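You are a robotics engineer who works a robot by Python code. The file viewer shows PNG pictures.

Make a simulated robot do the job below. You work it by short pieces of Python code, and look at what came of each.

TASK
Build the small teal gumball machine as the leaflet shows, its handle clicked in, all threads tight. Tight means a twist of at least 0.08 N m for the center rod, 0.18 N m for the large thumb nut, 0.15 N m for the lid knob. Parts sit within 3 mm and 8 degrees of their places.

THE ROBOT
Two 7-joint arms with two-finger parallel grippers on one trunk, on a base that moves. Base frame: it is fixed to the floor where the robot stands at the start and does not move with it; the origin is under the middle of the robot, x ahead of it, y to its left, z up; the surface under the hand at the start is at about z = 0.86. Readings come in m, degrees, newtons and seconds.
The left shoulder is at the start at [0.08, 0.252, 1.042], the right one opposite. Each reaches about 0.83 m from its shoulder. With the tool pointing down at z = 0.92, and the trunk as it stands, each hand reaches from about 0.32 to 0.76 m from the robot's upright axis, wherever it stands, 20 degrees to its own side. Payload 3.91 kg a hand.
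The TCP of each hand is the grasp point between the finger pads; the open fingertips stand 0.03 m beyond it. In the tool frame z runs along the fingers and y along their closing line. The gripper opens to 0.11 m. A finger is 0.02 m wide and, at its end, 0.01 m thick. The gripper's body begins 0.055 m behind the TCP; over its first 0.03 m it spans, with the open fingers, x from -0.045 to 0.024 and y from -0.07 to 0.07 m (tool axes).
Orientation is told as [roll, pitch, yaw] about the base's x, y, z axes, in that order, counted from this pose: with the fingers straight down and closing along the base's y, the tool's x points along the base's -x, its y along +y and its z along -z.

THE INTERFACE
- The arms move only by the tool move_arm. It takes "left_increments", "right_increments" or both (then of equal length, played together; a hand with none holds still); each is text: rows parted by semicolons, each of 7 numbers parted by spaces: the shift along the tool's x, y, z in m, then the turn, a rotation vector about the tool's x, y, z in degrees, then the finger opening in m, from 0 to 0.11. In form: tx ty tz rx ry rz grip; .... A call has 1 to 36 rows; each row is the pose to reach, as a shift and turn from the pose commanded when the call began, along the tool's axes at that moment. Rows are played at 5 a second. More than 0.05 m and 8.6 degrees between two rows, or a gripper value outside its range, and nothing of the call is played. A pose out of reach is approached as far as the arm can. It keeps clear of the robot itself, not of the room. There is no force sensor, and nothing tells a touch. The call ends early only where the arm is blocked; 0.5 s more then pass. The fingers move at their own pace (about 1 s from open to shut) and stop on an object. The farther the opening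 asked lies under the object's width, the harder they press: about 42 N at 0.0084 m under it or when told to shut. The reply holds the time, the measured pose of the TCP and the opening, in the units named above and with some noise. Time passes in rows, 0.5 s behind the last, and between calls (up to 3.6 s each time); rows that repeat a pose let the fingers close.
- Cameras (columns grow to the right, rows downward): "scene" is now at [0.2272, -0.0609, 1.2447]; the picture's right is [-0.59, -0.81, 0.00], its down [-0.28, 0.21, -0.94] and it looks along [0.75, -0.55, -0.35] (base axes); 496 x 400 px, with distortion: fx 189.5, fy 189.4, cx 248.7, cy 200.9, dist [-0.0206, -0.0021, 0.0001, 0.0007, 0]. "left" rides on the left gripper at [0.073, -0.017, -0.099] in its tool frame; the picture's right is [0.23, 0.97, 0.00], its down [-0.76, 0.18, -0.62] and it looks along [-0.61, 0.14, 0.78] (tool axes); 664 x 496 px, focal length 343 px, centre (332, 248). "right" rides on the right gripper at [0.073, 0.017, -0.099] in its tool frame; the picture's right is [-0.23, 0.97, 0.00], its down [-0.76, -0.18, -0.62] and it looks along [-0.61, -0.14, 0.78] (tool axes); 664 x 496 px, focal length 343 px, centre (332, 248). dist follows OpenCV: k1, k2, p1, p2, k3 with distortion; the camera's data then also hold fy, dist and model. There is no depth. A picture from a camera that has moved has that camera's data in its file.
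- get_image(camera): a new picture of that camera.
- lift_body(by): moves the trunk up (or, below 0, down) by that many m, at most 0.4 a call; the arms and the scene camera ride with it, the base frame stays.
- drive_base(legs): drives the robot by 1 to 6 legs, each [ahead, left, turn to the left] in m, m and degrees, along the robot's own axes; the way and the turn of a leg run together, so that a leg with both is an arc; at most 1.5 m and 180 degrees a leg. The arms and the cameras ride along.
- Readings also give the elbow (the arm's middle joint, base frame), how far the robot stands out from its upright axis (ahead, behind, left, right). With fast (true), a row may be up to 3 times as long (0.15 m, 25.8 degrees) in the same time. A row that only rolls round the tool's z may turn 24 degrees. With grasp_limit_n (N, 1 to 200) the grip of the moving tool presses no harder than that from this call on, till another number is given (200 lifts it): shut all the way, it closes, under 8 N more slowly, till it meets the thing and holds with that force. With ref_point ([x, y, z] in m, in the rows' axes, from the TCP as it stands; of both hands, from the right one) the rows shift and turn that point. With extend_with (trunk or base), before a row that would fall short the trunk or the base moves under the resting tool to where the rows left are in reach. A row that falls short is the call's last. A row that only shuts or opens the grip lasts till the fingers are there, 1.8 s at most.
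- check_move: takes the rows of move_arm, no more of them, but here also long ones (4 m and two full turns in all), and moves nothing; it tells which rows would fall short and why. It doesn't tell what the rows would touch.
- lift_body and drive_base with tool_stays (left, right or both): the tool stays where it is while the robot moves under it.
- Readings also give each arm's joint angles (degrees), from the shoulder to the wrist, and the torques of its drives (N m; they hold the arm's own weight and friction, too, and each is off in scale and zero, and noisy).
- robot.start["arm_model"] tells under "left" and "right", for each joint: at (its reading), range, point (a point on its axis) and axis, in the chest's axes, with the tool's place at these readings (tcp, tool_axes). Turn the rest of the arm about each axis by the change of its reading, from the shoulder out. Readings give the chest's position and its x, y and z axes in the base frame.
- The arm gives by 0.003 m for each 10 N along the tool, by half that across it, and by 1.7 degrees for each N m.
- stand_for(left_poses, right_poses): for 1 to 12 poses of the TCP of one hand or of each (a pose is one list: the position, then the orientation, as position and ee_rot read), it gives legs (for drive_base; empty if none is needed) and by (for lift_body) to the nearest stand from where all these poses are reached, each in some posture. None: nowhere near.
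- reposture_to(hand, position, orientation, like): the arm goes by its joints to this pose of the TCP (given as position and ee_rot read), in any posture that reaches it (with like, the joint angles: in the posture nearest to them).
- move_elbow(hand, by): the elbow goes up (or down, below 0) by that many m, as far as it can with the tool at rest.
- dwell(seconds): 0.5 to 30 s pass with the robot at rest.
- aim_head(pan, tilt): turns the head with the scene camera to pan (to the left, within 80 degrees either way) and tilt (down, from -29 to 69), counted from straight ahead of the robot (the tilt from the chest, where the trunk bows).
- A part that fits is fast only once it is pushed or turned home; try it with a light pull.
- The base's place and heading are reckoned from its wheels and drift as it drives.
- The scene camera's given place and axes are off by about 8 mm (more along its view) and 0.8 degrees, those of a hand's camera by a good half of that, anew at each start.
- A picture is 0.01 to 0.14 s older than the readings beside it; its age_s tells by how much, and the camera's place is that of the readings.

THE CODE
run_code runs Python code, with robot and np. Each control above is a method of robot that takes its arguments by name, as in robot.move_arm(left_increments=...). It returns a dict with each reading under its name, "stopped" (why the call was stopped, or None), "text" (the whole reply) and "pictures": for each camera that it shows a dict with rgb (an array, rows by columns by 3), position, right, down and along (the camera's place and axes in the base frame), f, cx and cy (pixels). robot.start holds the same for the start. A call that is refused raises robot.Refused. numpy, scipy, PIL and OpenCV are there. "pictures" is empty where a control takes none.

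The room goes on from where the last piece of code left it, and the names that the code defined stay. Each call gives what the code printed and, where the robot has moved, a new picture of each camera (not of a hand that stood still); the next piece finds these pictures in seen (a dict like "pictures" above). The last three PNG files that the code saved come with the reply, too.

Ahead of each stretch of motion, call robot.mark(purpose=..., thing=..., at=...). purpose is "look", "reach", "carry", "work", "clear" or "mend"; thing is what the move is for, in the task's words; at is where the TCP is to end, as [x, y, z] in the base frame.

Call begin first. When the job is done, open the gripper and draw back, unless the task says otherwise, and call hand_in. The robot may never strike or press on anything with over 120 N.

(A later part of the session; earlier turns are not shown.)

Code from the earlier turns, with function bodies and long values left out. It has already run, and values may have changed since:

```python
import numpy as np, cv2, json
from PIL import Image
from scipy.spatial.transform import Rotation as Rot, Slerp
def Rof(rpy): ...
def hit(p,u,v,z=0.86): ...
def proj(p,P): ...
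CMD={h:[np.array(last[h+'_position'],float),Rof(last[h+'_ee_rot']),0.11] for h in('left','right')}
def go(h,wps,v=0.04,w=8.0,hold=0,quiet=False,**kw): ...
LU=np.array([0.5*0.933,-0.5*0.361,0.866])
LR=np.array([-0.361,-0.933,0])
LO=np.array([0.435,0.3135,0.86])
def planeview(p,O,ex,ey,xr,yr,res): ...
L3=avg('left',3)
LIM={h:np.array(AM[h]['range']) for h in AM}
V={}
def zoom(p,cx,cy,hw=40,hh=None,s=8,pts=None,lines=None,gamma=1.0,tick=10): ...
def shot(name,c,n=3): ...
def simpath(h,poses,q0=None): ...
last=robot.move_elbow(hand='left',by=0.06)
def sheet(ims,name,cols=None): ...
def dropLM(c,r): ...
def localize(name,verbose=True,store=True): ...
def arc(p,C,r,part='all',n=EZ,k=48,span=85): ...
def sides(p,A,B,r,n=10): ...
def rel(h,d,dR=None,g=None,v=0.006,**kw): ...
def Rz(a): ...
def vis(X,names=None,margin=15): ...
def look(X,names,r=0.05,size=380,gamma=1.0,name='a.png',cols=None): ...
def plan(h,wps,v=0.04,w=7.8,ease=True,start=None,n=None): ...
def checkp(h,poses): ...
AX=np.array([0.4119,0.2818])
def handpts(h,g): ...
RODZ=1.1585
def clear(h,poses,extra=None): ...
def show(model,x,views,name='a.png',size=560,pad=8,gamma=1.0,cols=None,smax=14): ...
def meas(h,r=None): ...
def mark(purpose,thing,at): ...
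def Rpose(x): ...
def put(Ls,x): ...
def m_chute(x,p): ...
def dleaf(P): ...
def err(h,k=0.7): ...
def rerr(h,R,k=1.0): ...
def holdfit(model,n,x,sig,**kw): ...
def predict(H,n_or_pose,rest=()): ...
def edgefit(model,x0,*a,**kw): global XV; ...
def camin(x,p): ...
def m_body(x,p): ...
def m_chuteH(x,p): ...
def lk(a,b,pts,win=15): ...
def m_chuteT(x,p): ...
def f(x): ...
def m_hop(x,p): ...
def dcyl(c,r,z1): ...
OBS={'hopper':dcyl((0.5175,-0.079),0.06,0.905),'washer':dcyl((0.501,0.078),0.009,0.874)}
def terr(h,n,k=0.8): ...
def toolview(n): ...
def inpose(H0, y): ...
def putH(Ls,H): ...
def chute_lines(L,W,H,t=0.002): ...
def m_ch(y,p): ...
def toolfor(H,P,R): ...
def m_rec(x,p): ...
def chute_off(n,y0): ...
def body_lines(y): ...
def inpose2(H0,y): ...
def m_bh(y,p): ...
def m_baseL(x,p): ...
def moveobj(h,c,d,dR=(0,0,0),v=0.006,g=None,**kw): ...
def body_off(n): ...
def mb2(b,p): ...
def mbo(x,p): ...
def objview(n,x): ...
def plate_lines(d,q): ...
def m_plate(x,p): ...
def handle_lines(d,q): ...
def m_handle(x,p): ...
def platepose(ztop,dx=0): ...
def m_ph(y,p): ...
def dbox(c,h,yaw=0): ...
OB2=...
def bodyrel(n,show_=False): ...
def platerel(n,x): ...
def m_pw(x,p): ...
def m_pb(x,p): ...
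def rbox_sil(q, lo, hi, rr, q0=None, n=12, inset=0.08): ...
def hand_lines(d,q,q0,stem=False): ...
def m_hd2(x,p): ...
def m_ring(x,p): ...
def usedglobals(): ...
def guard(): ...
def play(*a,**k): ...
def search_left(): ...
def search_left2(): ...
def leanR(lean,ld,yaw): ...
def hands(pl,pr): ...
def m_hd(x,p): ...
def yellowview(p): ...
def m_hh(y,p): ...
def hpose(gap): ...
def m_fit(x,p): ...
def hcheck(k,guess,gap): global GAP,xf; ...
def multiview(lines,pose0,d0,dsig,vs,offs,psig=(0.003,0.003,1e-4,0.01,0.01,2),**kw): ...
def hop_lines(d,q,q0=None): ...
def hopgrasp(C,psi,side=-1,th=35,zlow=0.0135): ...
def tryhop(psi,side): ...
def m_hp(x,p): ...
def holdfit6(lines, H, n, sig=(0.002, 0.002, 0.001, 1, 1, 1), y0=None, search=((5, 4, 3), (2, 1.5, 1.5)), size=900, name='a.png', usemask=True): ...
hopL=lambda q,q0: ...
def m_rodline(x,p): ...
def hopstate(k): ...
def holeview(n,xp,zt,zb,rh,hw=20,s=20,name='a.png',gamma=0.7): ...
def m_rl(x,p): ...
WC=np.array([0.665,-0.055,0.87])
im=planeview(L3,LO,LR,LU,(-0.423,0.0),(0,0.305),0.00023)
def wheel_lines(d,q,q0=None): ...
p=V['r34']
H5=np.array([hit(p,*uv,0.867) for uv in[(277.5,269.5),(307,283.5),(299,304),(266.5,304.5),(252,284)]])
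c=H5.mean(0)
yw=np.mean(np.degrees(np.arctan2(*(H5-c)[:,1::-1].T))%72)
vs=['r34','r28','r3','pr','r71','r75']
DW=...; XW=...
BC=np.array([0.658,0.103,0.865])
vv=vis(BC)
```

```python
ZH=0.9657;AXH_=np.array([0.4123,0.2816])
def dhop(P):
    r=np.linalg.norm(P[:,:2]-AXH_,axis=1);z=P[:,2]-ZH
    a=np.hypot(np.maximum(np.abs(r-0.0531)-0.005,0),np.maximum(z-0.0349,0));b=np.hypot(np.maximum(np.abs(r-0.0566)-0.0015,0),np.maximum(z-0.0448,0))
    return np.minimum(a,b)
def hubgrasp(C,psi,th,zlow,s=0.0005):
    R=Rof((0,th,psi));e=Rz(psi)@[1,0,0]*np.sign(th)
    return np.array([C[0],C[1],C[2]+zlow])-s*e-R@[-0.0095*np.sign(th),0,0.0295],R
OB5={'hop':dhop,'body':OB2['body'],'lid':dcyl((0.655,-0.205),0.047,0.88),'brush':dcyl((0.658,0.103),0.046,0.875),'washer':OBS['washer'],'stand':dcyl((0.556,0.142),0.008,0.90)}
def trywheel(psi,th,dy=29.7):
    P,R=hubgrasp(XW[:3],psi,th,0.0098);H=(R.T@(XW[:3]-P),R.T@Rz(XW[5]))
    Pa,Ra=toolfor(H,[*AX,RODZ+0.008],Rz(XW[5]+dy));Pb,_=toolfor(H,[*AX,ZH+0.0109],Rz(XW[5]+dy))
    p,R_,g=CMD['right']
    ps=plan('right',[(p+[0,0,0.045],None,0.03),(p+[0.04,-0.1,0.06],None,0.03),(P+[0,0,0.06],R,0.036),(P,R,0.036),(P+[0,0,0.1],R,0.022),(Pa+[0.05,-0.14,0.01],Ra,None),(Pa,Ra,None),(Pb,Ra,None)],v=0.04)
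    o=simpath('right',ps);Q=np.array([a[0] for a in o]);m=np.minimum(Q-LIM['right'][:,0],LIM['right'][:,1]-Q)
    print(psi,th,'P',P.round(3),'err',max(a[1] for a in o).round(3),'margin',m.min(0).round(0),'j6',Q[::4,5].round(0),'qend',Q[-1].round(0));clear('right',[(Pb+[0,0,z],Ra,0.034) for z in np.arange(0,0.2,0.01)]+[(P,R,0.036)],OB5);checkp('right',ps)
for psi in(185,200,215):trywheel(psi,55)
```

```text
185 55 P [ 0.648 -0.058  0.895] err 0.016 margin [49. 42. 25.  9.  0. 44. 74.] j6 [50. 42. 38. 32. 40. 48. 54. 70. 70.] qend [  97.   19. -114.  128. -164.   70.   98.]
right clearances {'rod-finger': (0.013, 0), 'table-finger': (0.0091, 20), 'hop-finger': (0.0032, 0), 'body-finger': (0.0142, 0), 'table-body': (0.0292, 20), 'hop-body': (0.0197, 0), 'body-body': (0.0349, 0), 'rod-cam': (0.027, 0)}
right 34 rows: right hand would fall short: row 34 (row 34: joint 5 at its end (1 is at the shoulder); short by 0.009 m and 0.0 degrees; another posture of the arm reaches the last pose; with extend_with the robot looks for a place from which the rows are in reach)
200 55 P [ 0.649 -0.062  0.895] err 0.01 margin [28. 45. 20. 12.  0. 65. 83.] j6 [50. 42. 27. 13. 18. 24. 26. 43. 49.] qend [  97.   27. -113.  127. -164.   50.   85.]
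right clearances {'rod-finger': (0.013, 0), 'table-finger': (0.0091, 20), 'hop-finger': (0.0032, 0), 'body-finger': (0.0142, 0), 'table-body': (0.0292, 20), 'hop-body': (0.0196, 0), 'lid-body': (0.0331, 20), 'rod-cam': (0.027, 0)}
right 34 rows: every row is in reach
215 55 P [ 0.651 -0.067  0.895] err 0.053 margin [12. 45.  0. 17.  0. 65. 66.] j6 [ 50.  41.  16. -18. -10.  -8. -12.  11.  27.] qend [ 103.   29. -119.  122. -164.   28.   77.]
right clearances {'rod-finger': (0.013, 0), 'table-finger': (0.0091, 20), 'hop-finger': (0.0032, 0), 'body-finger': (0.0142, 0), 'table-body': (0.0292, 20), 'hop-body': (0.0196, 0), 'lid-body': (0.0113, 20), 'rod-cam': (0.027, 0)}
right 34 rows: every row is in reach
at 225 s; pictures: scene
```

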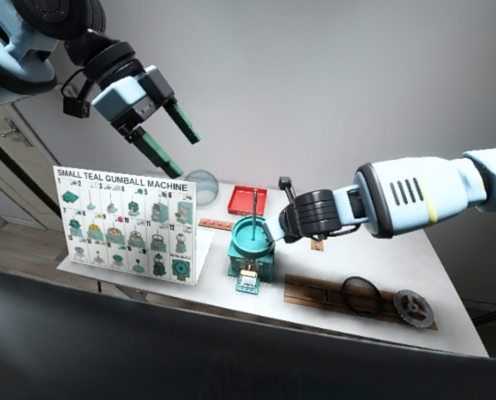

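```python
for psi,th,dy in[(190,47,29.7),(200,47,29.7),(205,45,29.7),(260,47,-42.3)]:trywheel(psi,th,dy)
```

```text
190 47 P [ 0.652 -0.059  0.897] err 0.0 margin [33. 39. 24. 15. 11. 58. 74.] j6 [50. 42. 34. 24. 32. 40. 44. 53. 57.] qend [ 109.   16. -120.  125. -153.   57.   98.]
right clearances {'rod-finger': (0.013, 0), 'table-finger': (0.0091, 20), 'hop-finger': (0.0079, 0), 'body-finger': (0.0142, 0), 'rod-body': (0.0346, 9), 'hop-body': (0.0254, 0), 'rod-cam': (0.0065, 2)}
right 34 rows: every row is in reach
200 47 P [ 0.653 -0.061  0.897] err 0.0 margin [29. 43. 18. 16. 10. 65. 84.] j6 [50. 42. 28. 13. 20. 28. 34. 38. 46.] qend [ 109.   20. -120.  124. -154.   46.   88.]
right clearances {'rod-finger': (0.013, 0), 'table-finger': (0.0091, 20), 'hop-finger': (0.0079, 0), 'body-finger': (0.0142, 0), 'rod-body': (0.0346, 9), 'hop-body': (0.0254, 0), 'rod-cam': (0.0065, 2)}
right 34 rows: every row is in reach
205 45 P [ 0.654 -0.062  0.897] err 0.0 margin [29. 44. 18. 18. 16. 65. 91.] j6 [50. 41. 26.  8. 18. 28. 35. 32. 39.] qend [ 111.   21. -121.  123. -148.   40.   81.]
right clearances {'rod-finger': (0.013, 0), 'table-finger': (0.0091, 20), 'hop-finger': (0.0086, 0), 'body-finger': (0.0142, 0), 'rod-body': (0.0317, 8), 'hop-body': (0.0261, 0), 'lid-body': (0.0328, 20), 'rod-cam': (0.0013, 2)}
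right 34 rows: every row is in reach
260 47 P [ 0.664 -0.071  0.897] err 1.232 margin [ 0.  0.  0.  0. 13.  0.  0.] j6 [ 50.  38.  41.  70. 115. 115. 115.  41. 115.] qend [ 74. -23.  57. 144. 111. 115. -95.]
right clearances {'rod-finger': (0.013, 0), 'table-finger': (0.0091, 20), 'hop-finger': (0.0079, 0), 'body-finger': (0.0142, 0), 'rod-body': (0.0346, 9), 'hop-body': (0.0254, 0), 'lid-body': (0.0267, 20), 'rod-cam': (0.0065, 2)}
right 34 rows: right hand would fall short: row 12, 13, 14, 15, 16 (row 12: the arm is stretched; short by 0.019 m and 2.0 degrees; another posture of the arm reaches the last pose; with extend_with the robot looks for a place from which the rows are in reach)
at 225 s; pictures: scene
```

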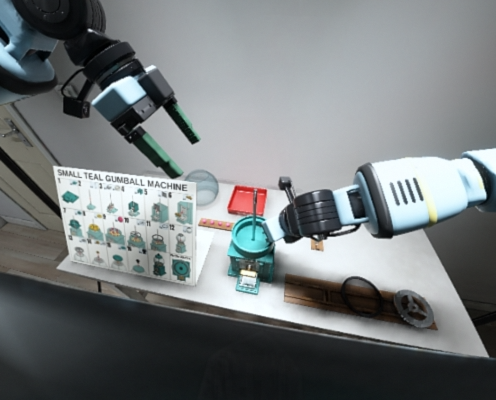

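```python
trywheel(192,50)
Pw,Rw=hubgrasp(XW[:3],192,50,0.0098);HW0=(Rw.T@(XW[:3]-Pw),Rw.T@Rz(XW[5]))
p,R,g=CMD['right'];st=(p,R,0.026)
pp=plan('right',[(p+[0,0,0.01],None,0.026,0.006),(p+[-0.002,-0.002,0.045],None,0.026,0.02),(p+[0.01,-0.05,0.06],(0,36,214),0.03),((0.57,0.04,1.03),(0,44,200),0.034),(Pw+[-0.005,0.003,0.05],Rw,0.036),(Pw+[0,0,0.035],Rw,0.036,0.015)],v=0.04,start=st)
clear('right',pp,OB5);r_=checkp('right',pp)
if 'every row' in r_['text']:
    mark('clear','hopper',p+[0,0,0.045])
    play(right=[st],quiet=True);play(right=pp[:5],quiet=True);shot('r81','right',1)
    mark('reach','yellow wheel',Pw)
    play(right=pp[5:]);dropLM(XW[:2],0.05);shot('r82','right');shot('l82','left');localize('r82',store=False);localize('l82',store=False)
    def m_w(x,p):return put(wheel_lines(DW,Rpose(x).T@(p['position']-x[:3]),camin(x,p)+0),x)
    x82=XW.copy()
    for s in((5,4,3),(2,1.5,1.5)):x82=edgefit(m_w,x82,['r82'],[0.002,0.002,0.001,0.01,0.01,0.4],search=s)
    xq=np.array([0.4125,0.2815,0.9655,0,0,-1.6])
    for s in((3,),(2,1.5,1.5)):xq=edgefit(m_hp,xq,['l82'],[0.002,0.002,0.002,1,1,1.5],search=s)
    sheet(show(m_w,x82,['r82'],name=None,size=800)+show(m_hp,xq,['l82'],name=None,size=800),'a.png')
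```

```text
192 50 P [ 0.651 -0.06   0.896] err 0.0 margin [34. 42. 25. 13.  5. 58. 75.] j6 [50. 42. 33. 22. 29. 36. 41. 52. 57.] qend [ 106.   19. -119.  126. -159.   57.   97.]
right clearances {'rod-finger': (0.013, 0), 'table-finger': (0.0091, 20), 'hop-finger': (0.0064, 0), 'body-finger': (0.0142, 0), 'hop-body': (0.0236, 0), 'rod-cam': (0.0142, 0)}
right 34 rows: every row is in reach
right clearances {'rod-finger': (0.017, 0), 'hop-finger': (0.0062, 1), 'body-finger': (0.0115, 0), 'rod-body': (0.0171, 0), 'hop-body': (0.0321, 0)}
right 16 rows: every row is in reach
right W pos [ 0.6507 -0.0593  0.9322] rot [  -0.3   50.3 -168.5] grip 0.0362 | err mm [-0.1  0.3  1.2] deg [ 0.25 -0.25 -0.29]
   q [94.0, 44.3, -116.8, 81.3, -150.0, 22.8, 76.0] tau [25.71, 1.66, 7.4, 1.65, -0.33, -0.13, -0.04] elbow [ 0.284 -0.23   1.213]
t 230.1 stopped None {"right joints allow a turn about the tool's z of": [190.0, -270.0]} chest [0.007 0.236 1.254] base [0.0954, 0.2139, -19.7]
r82 few landmarks 1
l82 n 19 in 16 med 0.54 true tcp [0.3915 0.415  1.2646] -read mm [-0.  -0.1  0.4] deg [-0.06 -0.01  0.02] sd [0.7 0.6 0.7]
fit [ 0.6653 -0.0579  0.8605 -0.0003  0.0002 22.5576] +- [0.0001 0.0001 0.0002 0.01   0.01   0.1449] n 83 / 176 med 0.3
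fit [ 0.6653 -0.0579  0.8605 -0.0004  0.0002 22.5421] +- [0.0001 0.0001 0.0003 0.01   0.01   0.1607] n 81 / 176 med 0.28
fit [ 0.4127  0.2812  0.9648 -0.1374 -0.0568 -1.7407] +- [0.0001 0.0003 0.0004 0.1428 0.1535 0.1577] n 204 / 290 med 0.17
fit [ 0.4126  0.2814  0.9652 -0.1116  0.0195 -1.7849] +- [0.0001 0.0003 0.0004 0.1451 0.157  0.1666] n 185 / 290 med 0.11
at 230 s; pictures: scene, right, a.png
```

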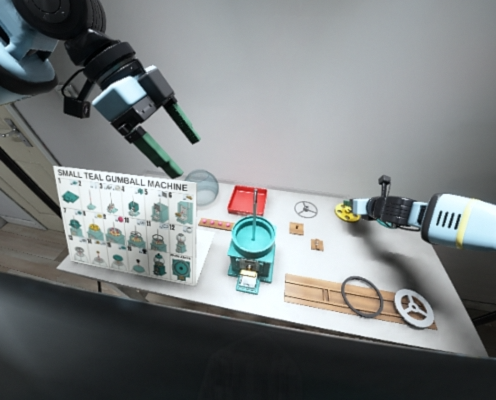

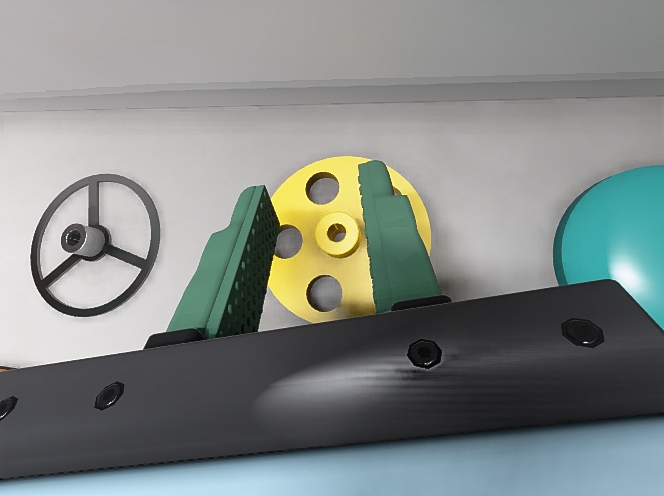

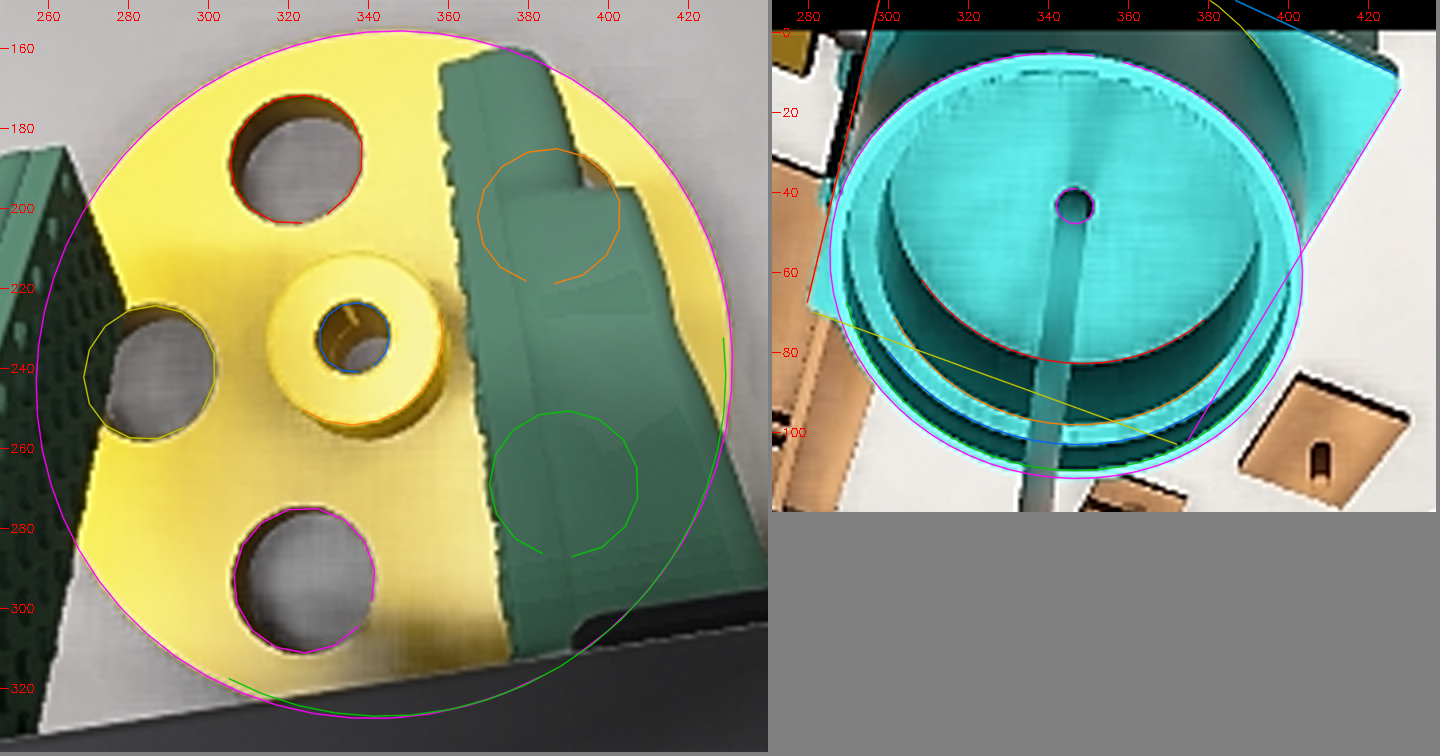

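```python
Pt=Pw+[-0.001,-0.0018,-0.001]
go('right',[(Pt+[0,0,0.008],Rw,0.033,0.015),(Pt,Rw,0.031,0.005)])
def wheelL(q,q0):return wheel_lines(DW,q,q0)+[arc({'position':q},[0,0,DW[3]],DW[2],'far',span=100,k=24)]
shot('r83','right');G=holdfit6(wheelL,HW0,'r83',sig=(0.002,0.002,0.002,0.3,0.3,0.5))
```

```text
right W pos [ 0.6479 -0.0612  0.8962] rot [  -0.3   50.1 -168.4] grip 0.031 | err mm [-1.9  0.1  1.2] deg [ 0.21 -0.06 -0.19]
   q [86.2, 43.4, -111.0, 77.0, -153.9, 21.5, 75.2] tau [26.2, 1.79, 7.1, 2.14, -0.33, -0.22, -0.02] elbow [ 0.277 -0.224  1.178]
t 231.7 stopped None {"right joints allow a turn about the tool's z of": [200.0, -270.0]} chest [0.007 0.236 1.254] base [0.0954, 0.2139, -19.7]
fit [ 0.0011  0.0002 -0.0001 -0.3258  0.3228  0.1422] +- [0.0001 0.     0.0002 0.1586 0.16   0.1572] n 104 / 189 med 0.29
shift in tool mm [ 0.6 -0.4  0.9] turn in tool deg [-0.14 -0.26 -0.38]
at 232 s; pictures: scene, right, a.png
```

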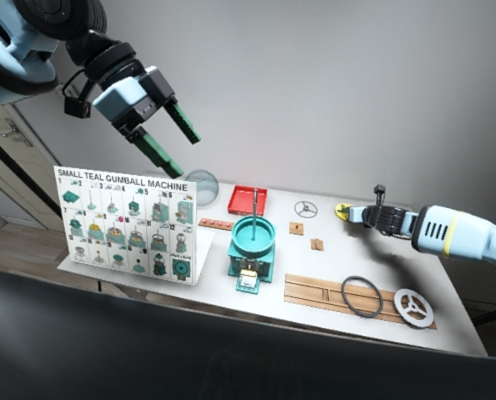

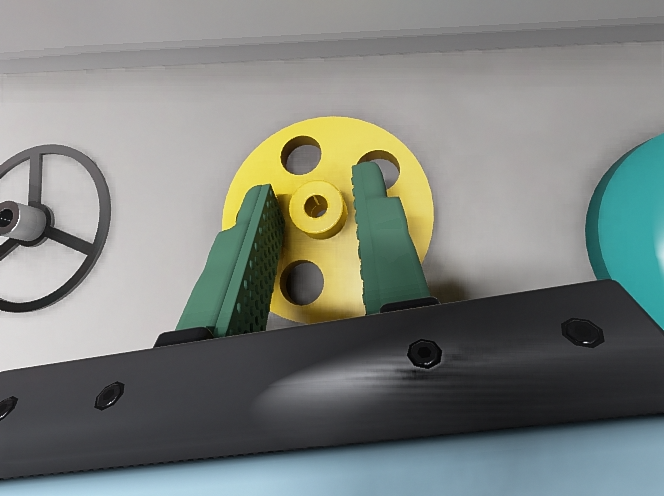

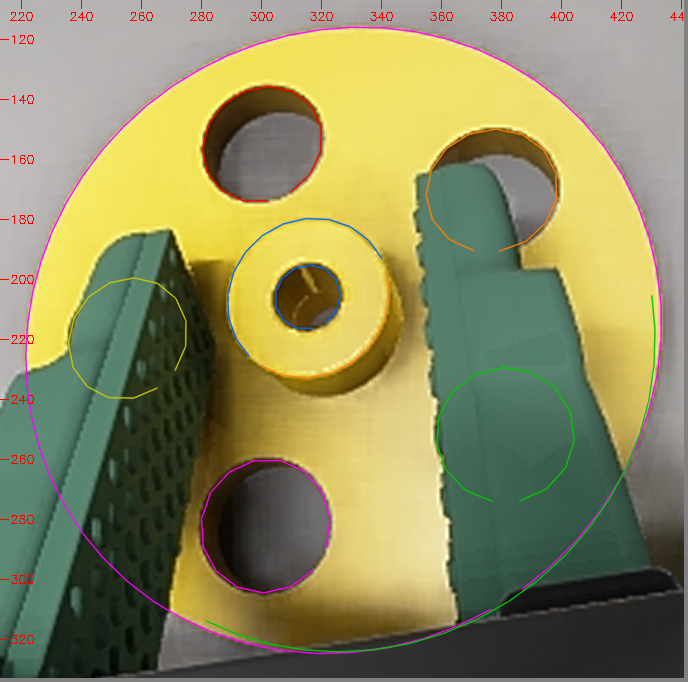

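```python
p,R,g=CMD['right'];p2=p+Rz(XW[5])@[0.001,0.0002,-0.0002]
play(right=[(p2,R,0.027),(p2,R,0.026),(p2,R,0.0)],grasp_limit_n=60)
shot('r84','right');HW=holdfit6(wheelL,HW0,'r84',sig=(0.002,0.002,0.002,1,1,2),name=None)
YW=-91.6+144
Pa,Ra=toolfor(HW,[*AX,RODZ+0.008],Rz(YW));p,R,g=CMD['right']
pp=plan('right',[(p+[0,0,0.012],None,None,0.008),(p+[-0.01,0.01,0.1],None,None,0.03),(Pa+[0.06,-0.14,0.012],Ra,None),(Pa+[0.008,-0.02,0.008],Ra,None,0.03),(Pa,Ra,None,0.01)],v=0.033)
r_=checkp('right',pp);hands([tuple(CMD['left'])],[(a,b,0.022) for a,b,c in pp])
if 0.019<last['right_grip_width']<0.024:
  mark('carry','yellow wheel',toolfor(HW,[*AX,ZH+0.0109],Rz(YW))[0])
  play(right=pp[:4],quiet=True);shot('r85','right',2);G=holdfit6(wheelL,HW,'r85',sig=(0.002,0.002,0.002,1,1,2),name=None)
  if np.linalg.norm(G[0]-HW[0])<0.002 and 'every row' in r_['text']:
    play(right=pp[4:]);shot('r86','right');shot('l86','left');localize('r86',store=False);localize('l86',store=False)
    G=holdfit6(wheelL,HW,'r86',sig=(0.002,0.002,0.002,1,1,2),name='b.png');sheet([V['l86']['rgb']],'a.png');xp=predict(G,'r86');print(xp)
```

```text
right W pos [ 0.6497 -0.0607  0.8974] rot [  -0.3   50.1 -168.4] grip 0.0209 | err mm [-0.9  0.1  2.6] deg [ 0.21 -0.06 -0.19]
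   q [86.3, 43.2, -111.1, 76.8, -153.6, 21.4, 74.9] tau [26.8, 2.8, 7.29, 1.81, -0.37, -0.22, -0.06] elbow [ 0.278 -0.224  1.183]
t 232.7 stopped None {"right joints allow a turn about the tool's z of": [200.0, -270.0]} chest [0.007 0.236 1.254] base [0.0954, 0.2139, -19.7]
fit [-0.      0.0001 -0.0007  0.0827  0.2237  0.2539] +- [0.0001 0.     0.0002 0.2141 0.2011 0.1571] n 95 / 189 med 0.29
shift in tool mm [-0.6 -0.1  0.4] turn in tool deg [ 0.22 -0.24 -0.13]
right 23 rows: every row is in reach
hand to hand 0.088 22
fit [ 0.0001 -0.     -0.0001 -0.0426 -0.0903  0.0241] +- [0.0001 0.     0.0002 0.2116 0.1988 0.1618] n 96 / 189 med 0.3
shift in tool mm [-0.1 -0.   0.1] turn in tool deg [ 0.    0.1  -0.03]
right W pos [0.3999 0.2717 1.2061] rot [  -0.2   50.6 -138.8] grip 0.0209 | err mm [0.1 0.5 2.9] deg [ 0.37 -0.16  0.01]
   q [130.1, 24.2, -103.9, 128.6, -121.0, 53.4, 82.2] tau [19.41, 1.58, 7.04, -0.9, -0.67, -0.18, -0.05] elbow [ 0.304 -0.124  1.405]
t 238.0 stopped None {"right joints allow a turn about the tool's z of": [150.0, -190.0]} chest [0.007 0.239 1.256] base [0.0955, 0.2139, -19.7]
r86 n 49 in 43 med 0.29 true tcp [0.3993 0.2723 1.206 ] -read mm [-0.6  0.6 -0.1] deg [0.03 0.   0.25] sd [0.4 0.4 0.2]
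l86 n 20 in 18 med 0.45 true tcp [0.3914 0.4151 1.2647] -read mm [-0.  -0.1  0.3] deg [-0.05 -0.01  0.01] sd [0.7 0.6 0.7]
fit [ 0.0001 -0.     -0.0001 -0.0824 -0.1251 -0.1575] +- [0.0001 0.     0.0002 0.2163 0.2149 0.1534] n 82 / 189 med 0.21
shift in tool mm [-0.   0.   0.1] turn in tool deg [-0.16  0.14  0.06]
[ 0.4114  0.2833  1.1693  0.4426 -0.3005 52.4986]
at 238 s; pictures: scene, right, b.png, a.png
```

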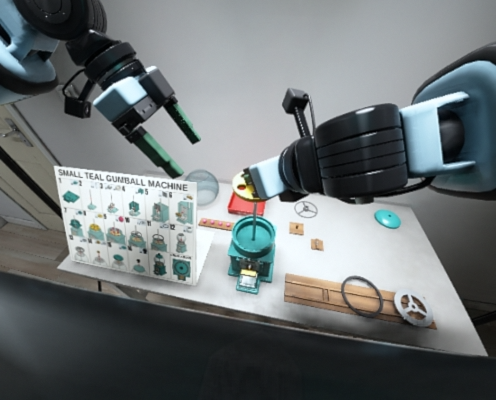

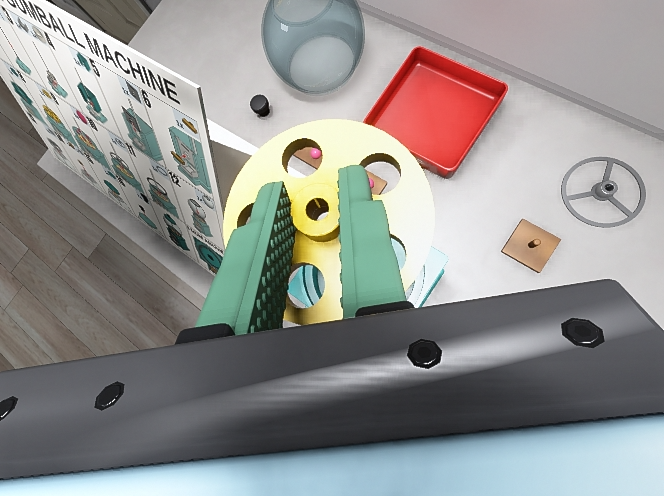

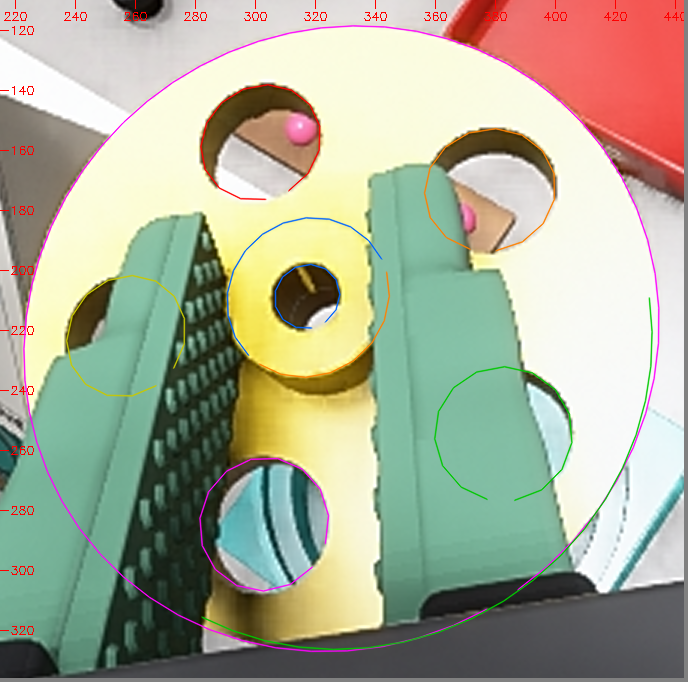

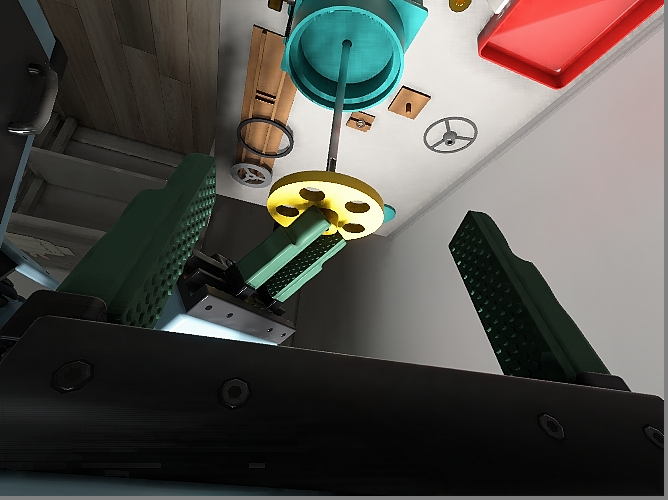

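```python
HW=G;RT=np.array([0.4118,0.2819])
def rodleft(n,z0=1.125,z1=1.06):
    def m(x,p):return sides(p,[x[0],RT[1],z0],[x[0],RT[1],z1],x[1],30)
    return edgefit(m,np.array([RT[0],0.004]),[n],[0.002,0.0004],verbose=False)
def state2(k,H,lines,sig=(0.002,0.001,0.001,0.2,0.2,0.5),name=None):
    xp=predict(H,'r%d'%k);m=lambda x,p:put(lines(Rpose(x).T@(p['position']-x[:3]),camin(x,p)+0),x)
    xq=xp.copy()
    for s in((3,2.5),(2,1.5,1.5)):xq=edgefit(m,xq,['l%d'%k],sig,search=s,verbose=False)
    xr=rodleft('l%d'%k)
    print('right',xp,'off mm',((xp[:2]-RT)*1e3).round(1),'over top',round((xp[2]-RODZ)*1e3,1),'\nleft ',xq,'rod',xr,'off u mm',round((xq[0]-xr[0])*1e3,1))
    if name:show(m,xq,['l%d'%k],size=800,name=name)
    return xp,xq,xr
xp,xq,xr=state2(86,HW,wheelL)
d=np.r_[0.5*((RT[0]-xp[0])+(xr[0]-xq[0])),RT[1]-xp[1],RODZ+0.002-xp[2]];print(d)
moveobj('right',xp[:3],d*[0.8,0.8,1],dR=(-0.3,0.2,0),v=0.003)
shot('r87','right');shot('l87','left');localize('r87',store=False);localize('l87',store=False,verbose=False)
xp,xq,xr=state2(87,HW,wheelL,name='b.png');holeview('r87',xp,0.0204,0,0.0045,gamma=1.0);
```

```text
right [ 0.4114  0.2833  1.1693  0.4426 -0.3005 52.4986] off mm [-0.4  1.4] over top 10.8 
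left  [ 0.4122  0.2825  1.1701  0.1943 -0.3302 52.4302] rod [0.4122 0.0039] off u mm 0.1
[ 0.0001 -0.0014 -0.0088]
right W pos [0.4003 0.2698 1.1975] rot [   0.3   50.3 -138.9] grip 0.0209 | err mm [ 0.2 -0.4  3. ] deg [ 0.23 -0.35 -0.47]
   q [129.0, 23.7, -104.3, 128.9, -122.7, 54.4, 83.3] tau [19.84, 0.53, 7.04, -0.67, -0.72, -0.1, -0.01] elbow [ 0.309 -0.123  1.401]
t 239.2 stopped None {"right joints allow a turn about the tool's z of": [150.0, -190.0]} chest [0.007 0.238 1.256] base [0.0954, 0.2139, -19.7]
r87 n 52 in 47 med 0.29 true tcp [0.3996 0.2712 1.1971] -read mm [-0.7  1.4 -0.4] deg [ 0.03 -0.02  0.2 ] sd [0.3 0.4 0.2]
right [ 0.4119  0.2818  1.1604  0.0083 -0.3104 51.969 ] off mm [ 0.1 -0.1] over top 1.9 
left  [ 0.4126  0.2813  1.1611 -0.2435 -0.3304 51.6733] rod [0.4123 0.0039] off u mm 0.3
at 239 s; pictures: scene, right, b.png, a.png
```

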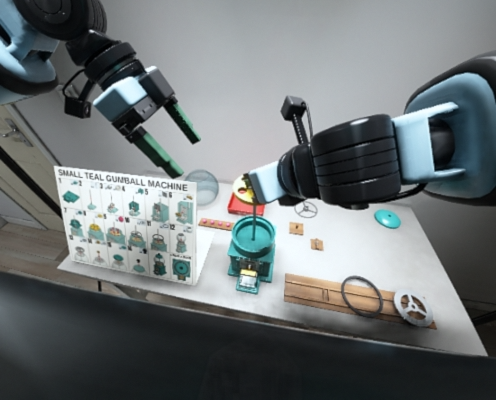

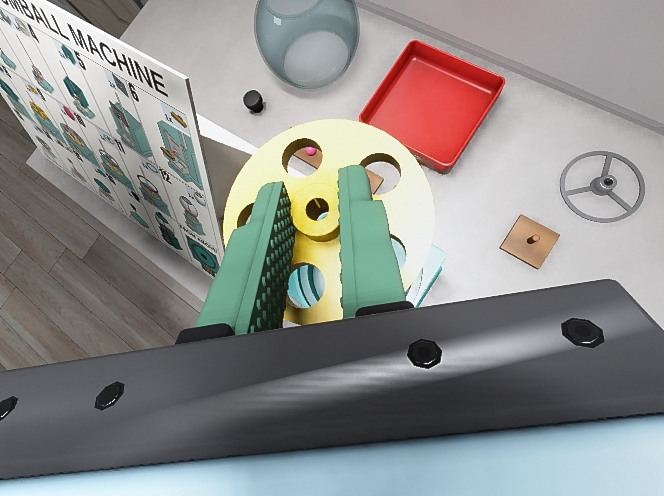

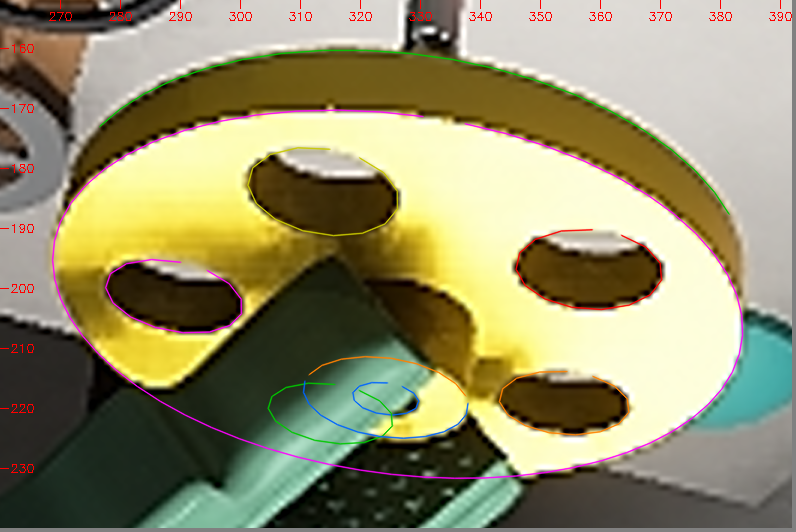

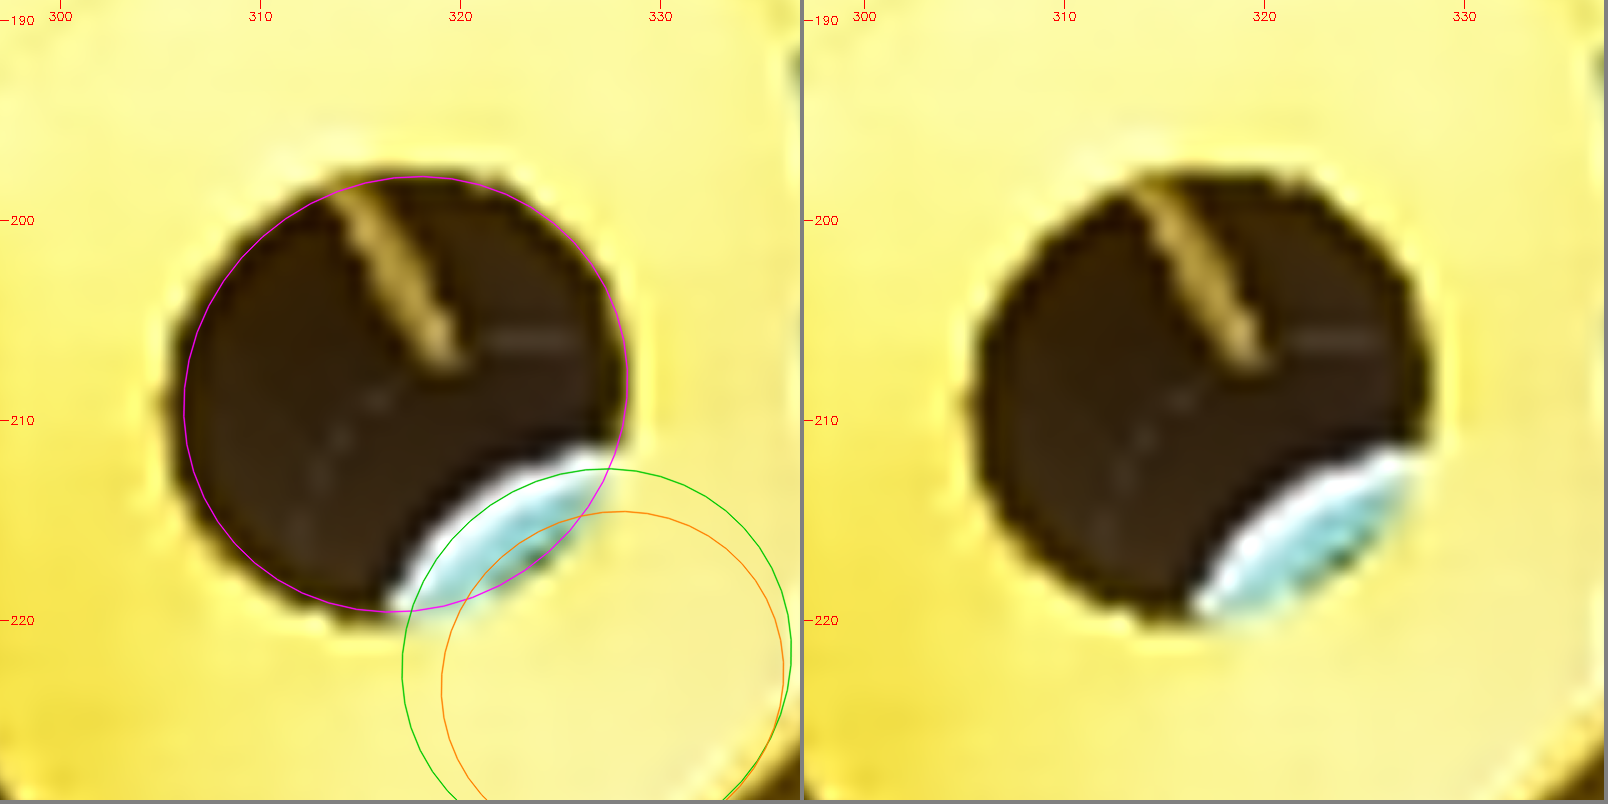

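```python
rel('right',[-0.0001,0,-0.008],v=0.002)
shot('r88','right');shot('l88','left');localize('r88',store=False);localize('l88',store=False,verbose=False)
G=holdfit6(wheelL,HW,'r88',sig=(0.002,0.002,0.002,1,1,2),name=None)
xp,xq,xr=state2(88,G,wheelL);holeview('r88',xp,0.0204,0,0.0047,gamma=0.7);
```

```text
right W pos [0.4004 0.2703 1.188 ] rot [   0.3   50.3 -138.9] grip 0.0209 | err mm [0.4 0.1 1.5] deg [ 0.23 -0.35 -0.47]
   q [127.9, 23.6, -104.7, 129.2, -124.4, 54.7, 83.9] tau [20.31, 0.43, 6.78, -0.34, -0.77, -0.12, -0.01] elbow [ 0.31  -0.121  1.393]
t 240.8 stopped None {"right joints allow a turn about the tool's z of": [150.0, -320.0]} chest [0.007 0.239 1.256] base [0.0954, 0.2139, -19.7]
r88 n 46 in 41 med 0.3 true tcp [0.3999 0.2709 1.1892] -read mm [-0.5  0.5  1.2] deg [ 0.04 -0.05  0.22] sd [0.4 0.4 0.2]
fit [-0.     -0.      0.      0.0777 -0.0262  0.0448] +- [0.0001 0.0001 0.0002 0.213  0.2233 0.1536] n 81 / 189 med 0.23
shift in tool mm [ 0.   0.  -0.1] turn in tool deg [0.09 0.01 0.03]
right [ 0.4122  0.2815  1.1525  0.0868 -0.2969 52.0317] off mm [ 0.4 -0.4] over top -6.0 
left  [ 0.413   0.2811  1.1531 -0.0833 -0.3935 51.8284] rod [0.4122 0.0039] off u mm 0.8
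at 241 s; pictures: scene, right, a.png
```

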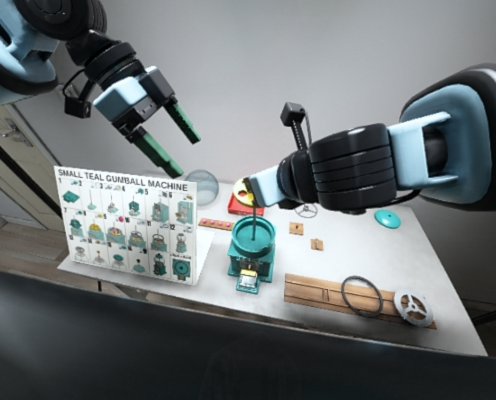

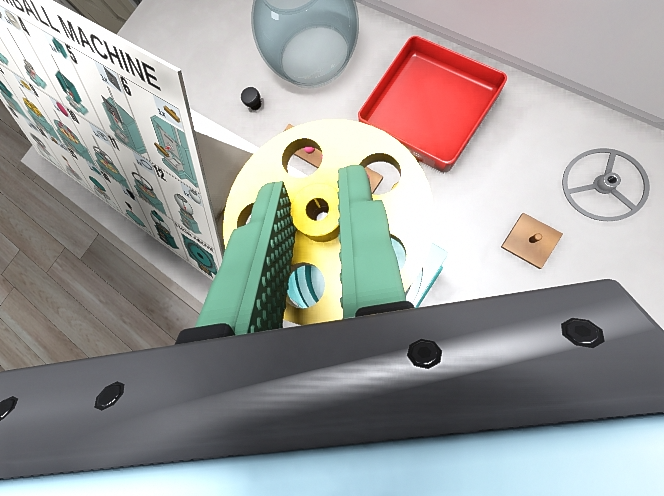

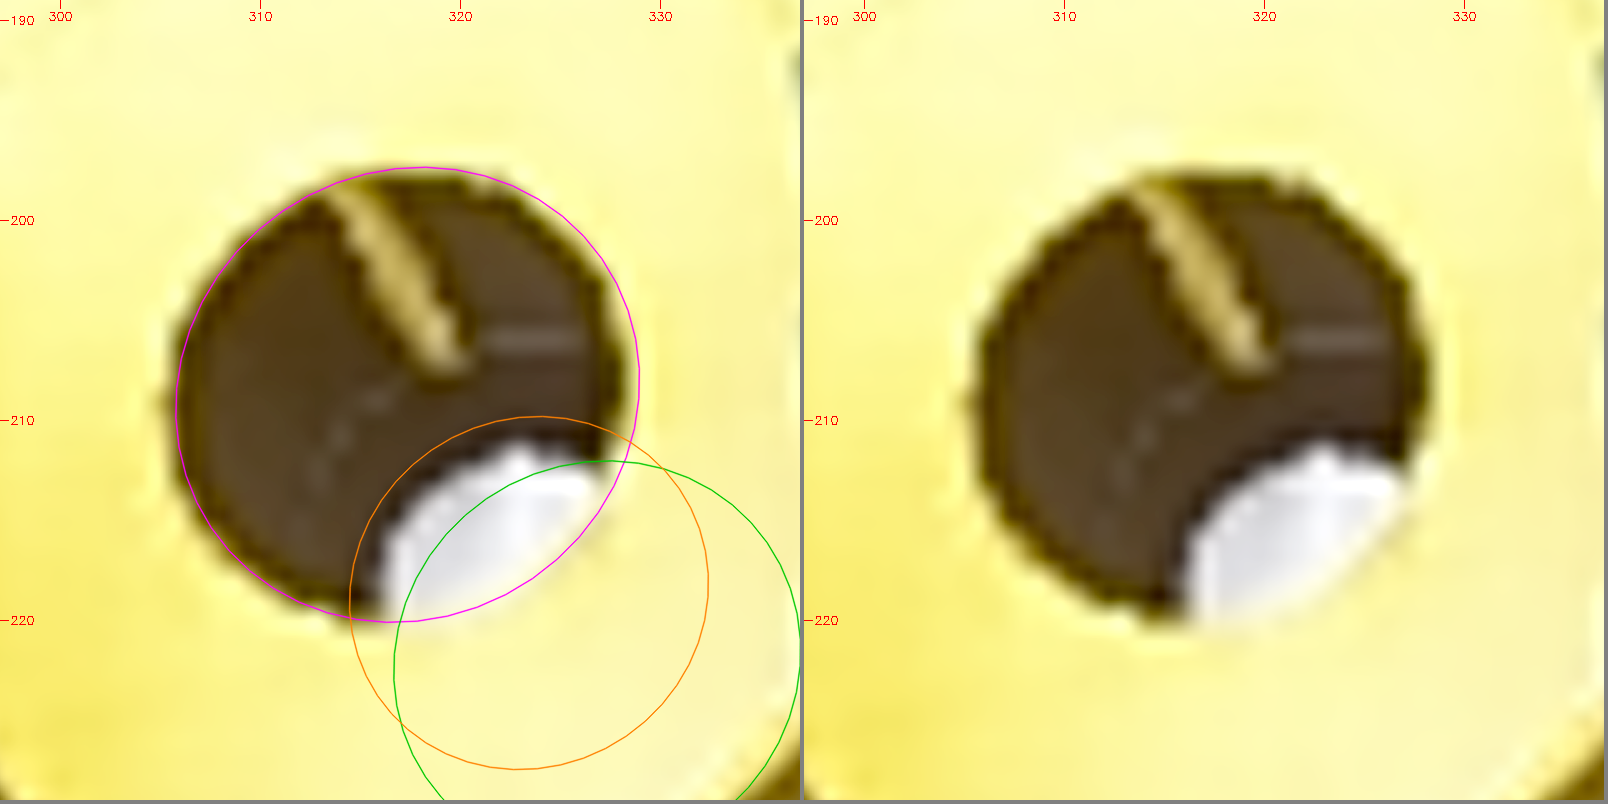

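```python
p,R,g=CMD['right'];dz=1.035-xp[2]
pp=plan('right',[(p+[-0.0004,0.0002,-0.012],None,None,0.006),(p+[-0.0004,0.0002,dz],None,None,0.012)])
play(right=pp)
shot('r89','right');shot('l89','left');localize('r89',store=False);localize('l89',store=False,verbose=False)
G=holdfit6(wheelL,HW,'r89',sig=(0.002,0.002,0.002,1,1,2),name=None);xp=predict(G,'r89');print(xp)
Q=handpts('right',0.022)['cam']@V['r89']['ttool'][1].T+V['r89']['ttool'][0]
sheet([zoom(V['l89'],320,170,110,130,4,pts=proj(V['l89'],Q[::7]))],'a.png')
```

```text
right W pos [0.4002 0.2702 1.0713] rot [  -0.2   50.  -139.2] grip 0.0209 | err mm [ 0.6 -0.2  2.4] deg [ 0.27  0.09 -0.39]
   q [112.2, 20.6, -113.2, 129.2, -148.1, 57.8, 92.8] tau [22.33, -0.03, 7.42, 1.78, -0.65, 0.11, -0.03] elbow [ 0.344 -0.111  1.308]
t 243.5 stopped None {"right joints allow a turn about the tool's z of": [150.0, -310.0]} chest [0.007 0.238 1.255] base [0.0954, 0.2139, -19.7]
r89 n 30 in 27 med 0.41 true tcp [0.3996 0.271  1.0716] -read mm [-0.6  0.9  0.3] deg [ 0.09 -0.03  0.21] sd [0.4 0.4 0.2]
fit [ 0.     -0.0001 -0.0001  0.2684 -0.0066 -0.0474] +- [0.0001 0.     0.0002 0.2257 0.2259 0.1624] n 79 / 189 med 0.19
shift in tool mm [-0.1  0.   0.1] turn in tool deg [ 0.13 -0.04  0.23]
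[ 0.4117  0.2818  1.0346  0.2763  0.3193 52.0118]
at 244 s; pictures: scene, right, a.png
```

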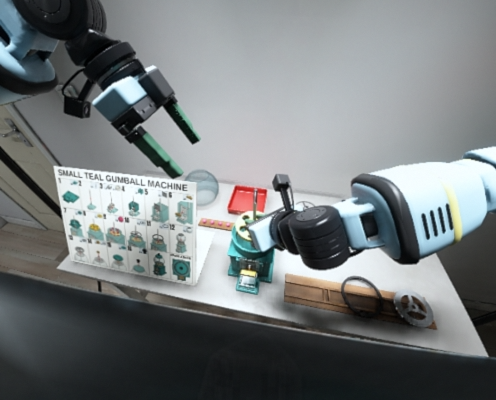

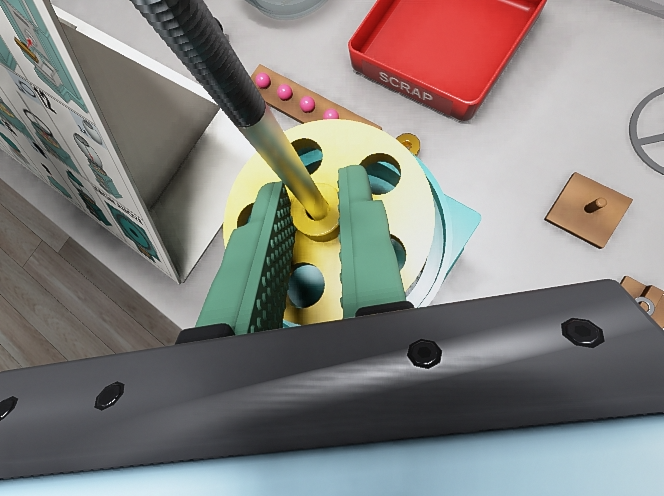

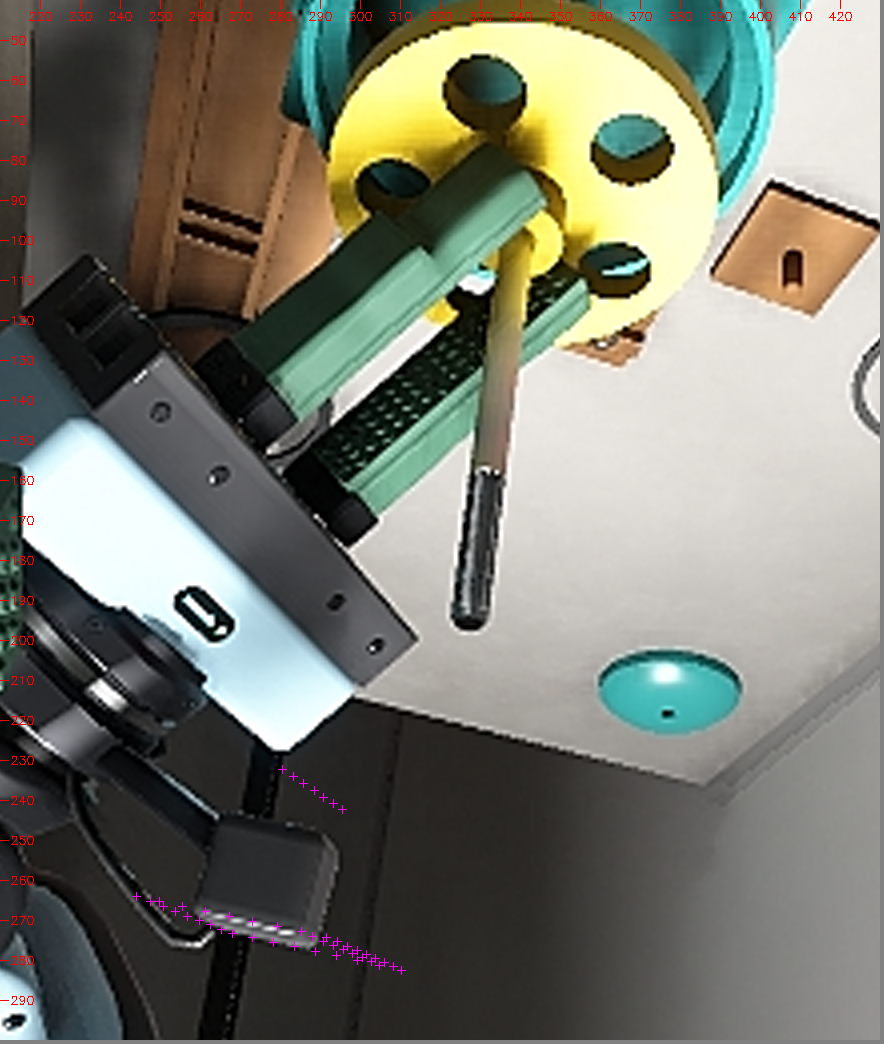

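```python
p,R,g=CMD['right'];dz=0.9762-xp[2];A=Rot.from_rotvec([-0.15,-0.2,0.3],degrees=True).as_matrix();sh=(A-np.eye(3))@(meas('right')[0]-xp[:3])+[0.0002,-0.0001,0]
pp=plan('right',[(p+sh+[0,0,dz+0.008],A@R,None,0.011),(p+sh+[0,0,dz],A@R,None,0.003)]);r_=checkp('right',pp)
if 'every row' in r_['text']:
    play(right=pp)
    shot('r90','right');shot('l90','left');localize('r90',store=False);localize('l90',store=False,verbose=False)
    G=holdfit6(wheelL,HW,'r90',sig=(0.002,0.002,0.002,1,1,2),name=None);xp=predict(G,'r90');print(xp)
    sheet([zoom(V['l90'],340,70,90,70,5)],'a.png')
```

```text
right 9 rows: every row is in reach
right W pos [0.4009 0.2703 1.0135] rot [   0.    50.4 -138.6] grip 0.0209 | err mm [ 1.2 -0.   3. ] deg [ 0.59 -0.1  -0.24]
   q [103.6, 19.9, -116.8, 126.3, -159.0, 58.3, 94.2] tau [21.02, 0.25, 7.16, 3.22, -0.58, -0.02, -0.04] elbow [ 0.351 -0.102  1.258]
t 245.6 stopped None {"right joints allow a turn about the tool's z of": [140.0, -290.0]} chest [0.008 0.237 1.254] base [0.0955, 0.2139, -19.7]
r90 n 13 in 5 med 1.06 true tcp [0.4006 0.2716 1.0139] -read mm [-0.3  1.3  0.4] deg [ 0.06 -0.04  0.16] sd [0.5 0.5 0.6]
fit [-0.0001 -0.      0.0001  0.2777  0.0575 -0.1028] +- [0.0001 0.     0.0002 0.2144 0.2309 0.16  ] n 81 / 189 med 0.18
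shift in tool mm [ 0.   0.  -0.1] turn in tool deg [ 0.09 -0.11  0.27]
[ 0.4128  0.2825  0.9773  0.3759 -0.02   52.3587]
at 246 s; pictures: scene, right, a.png
```

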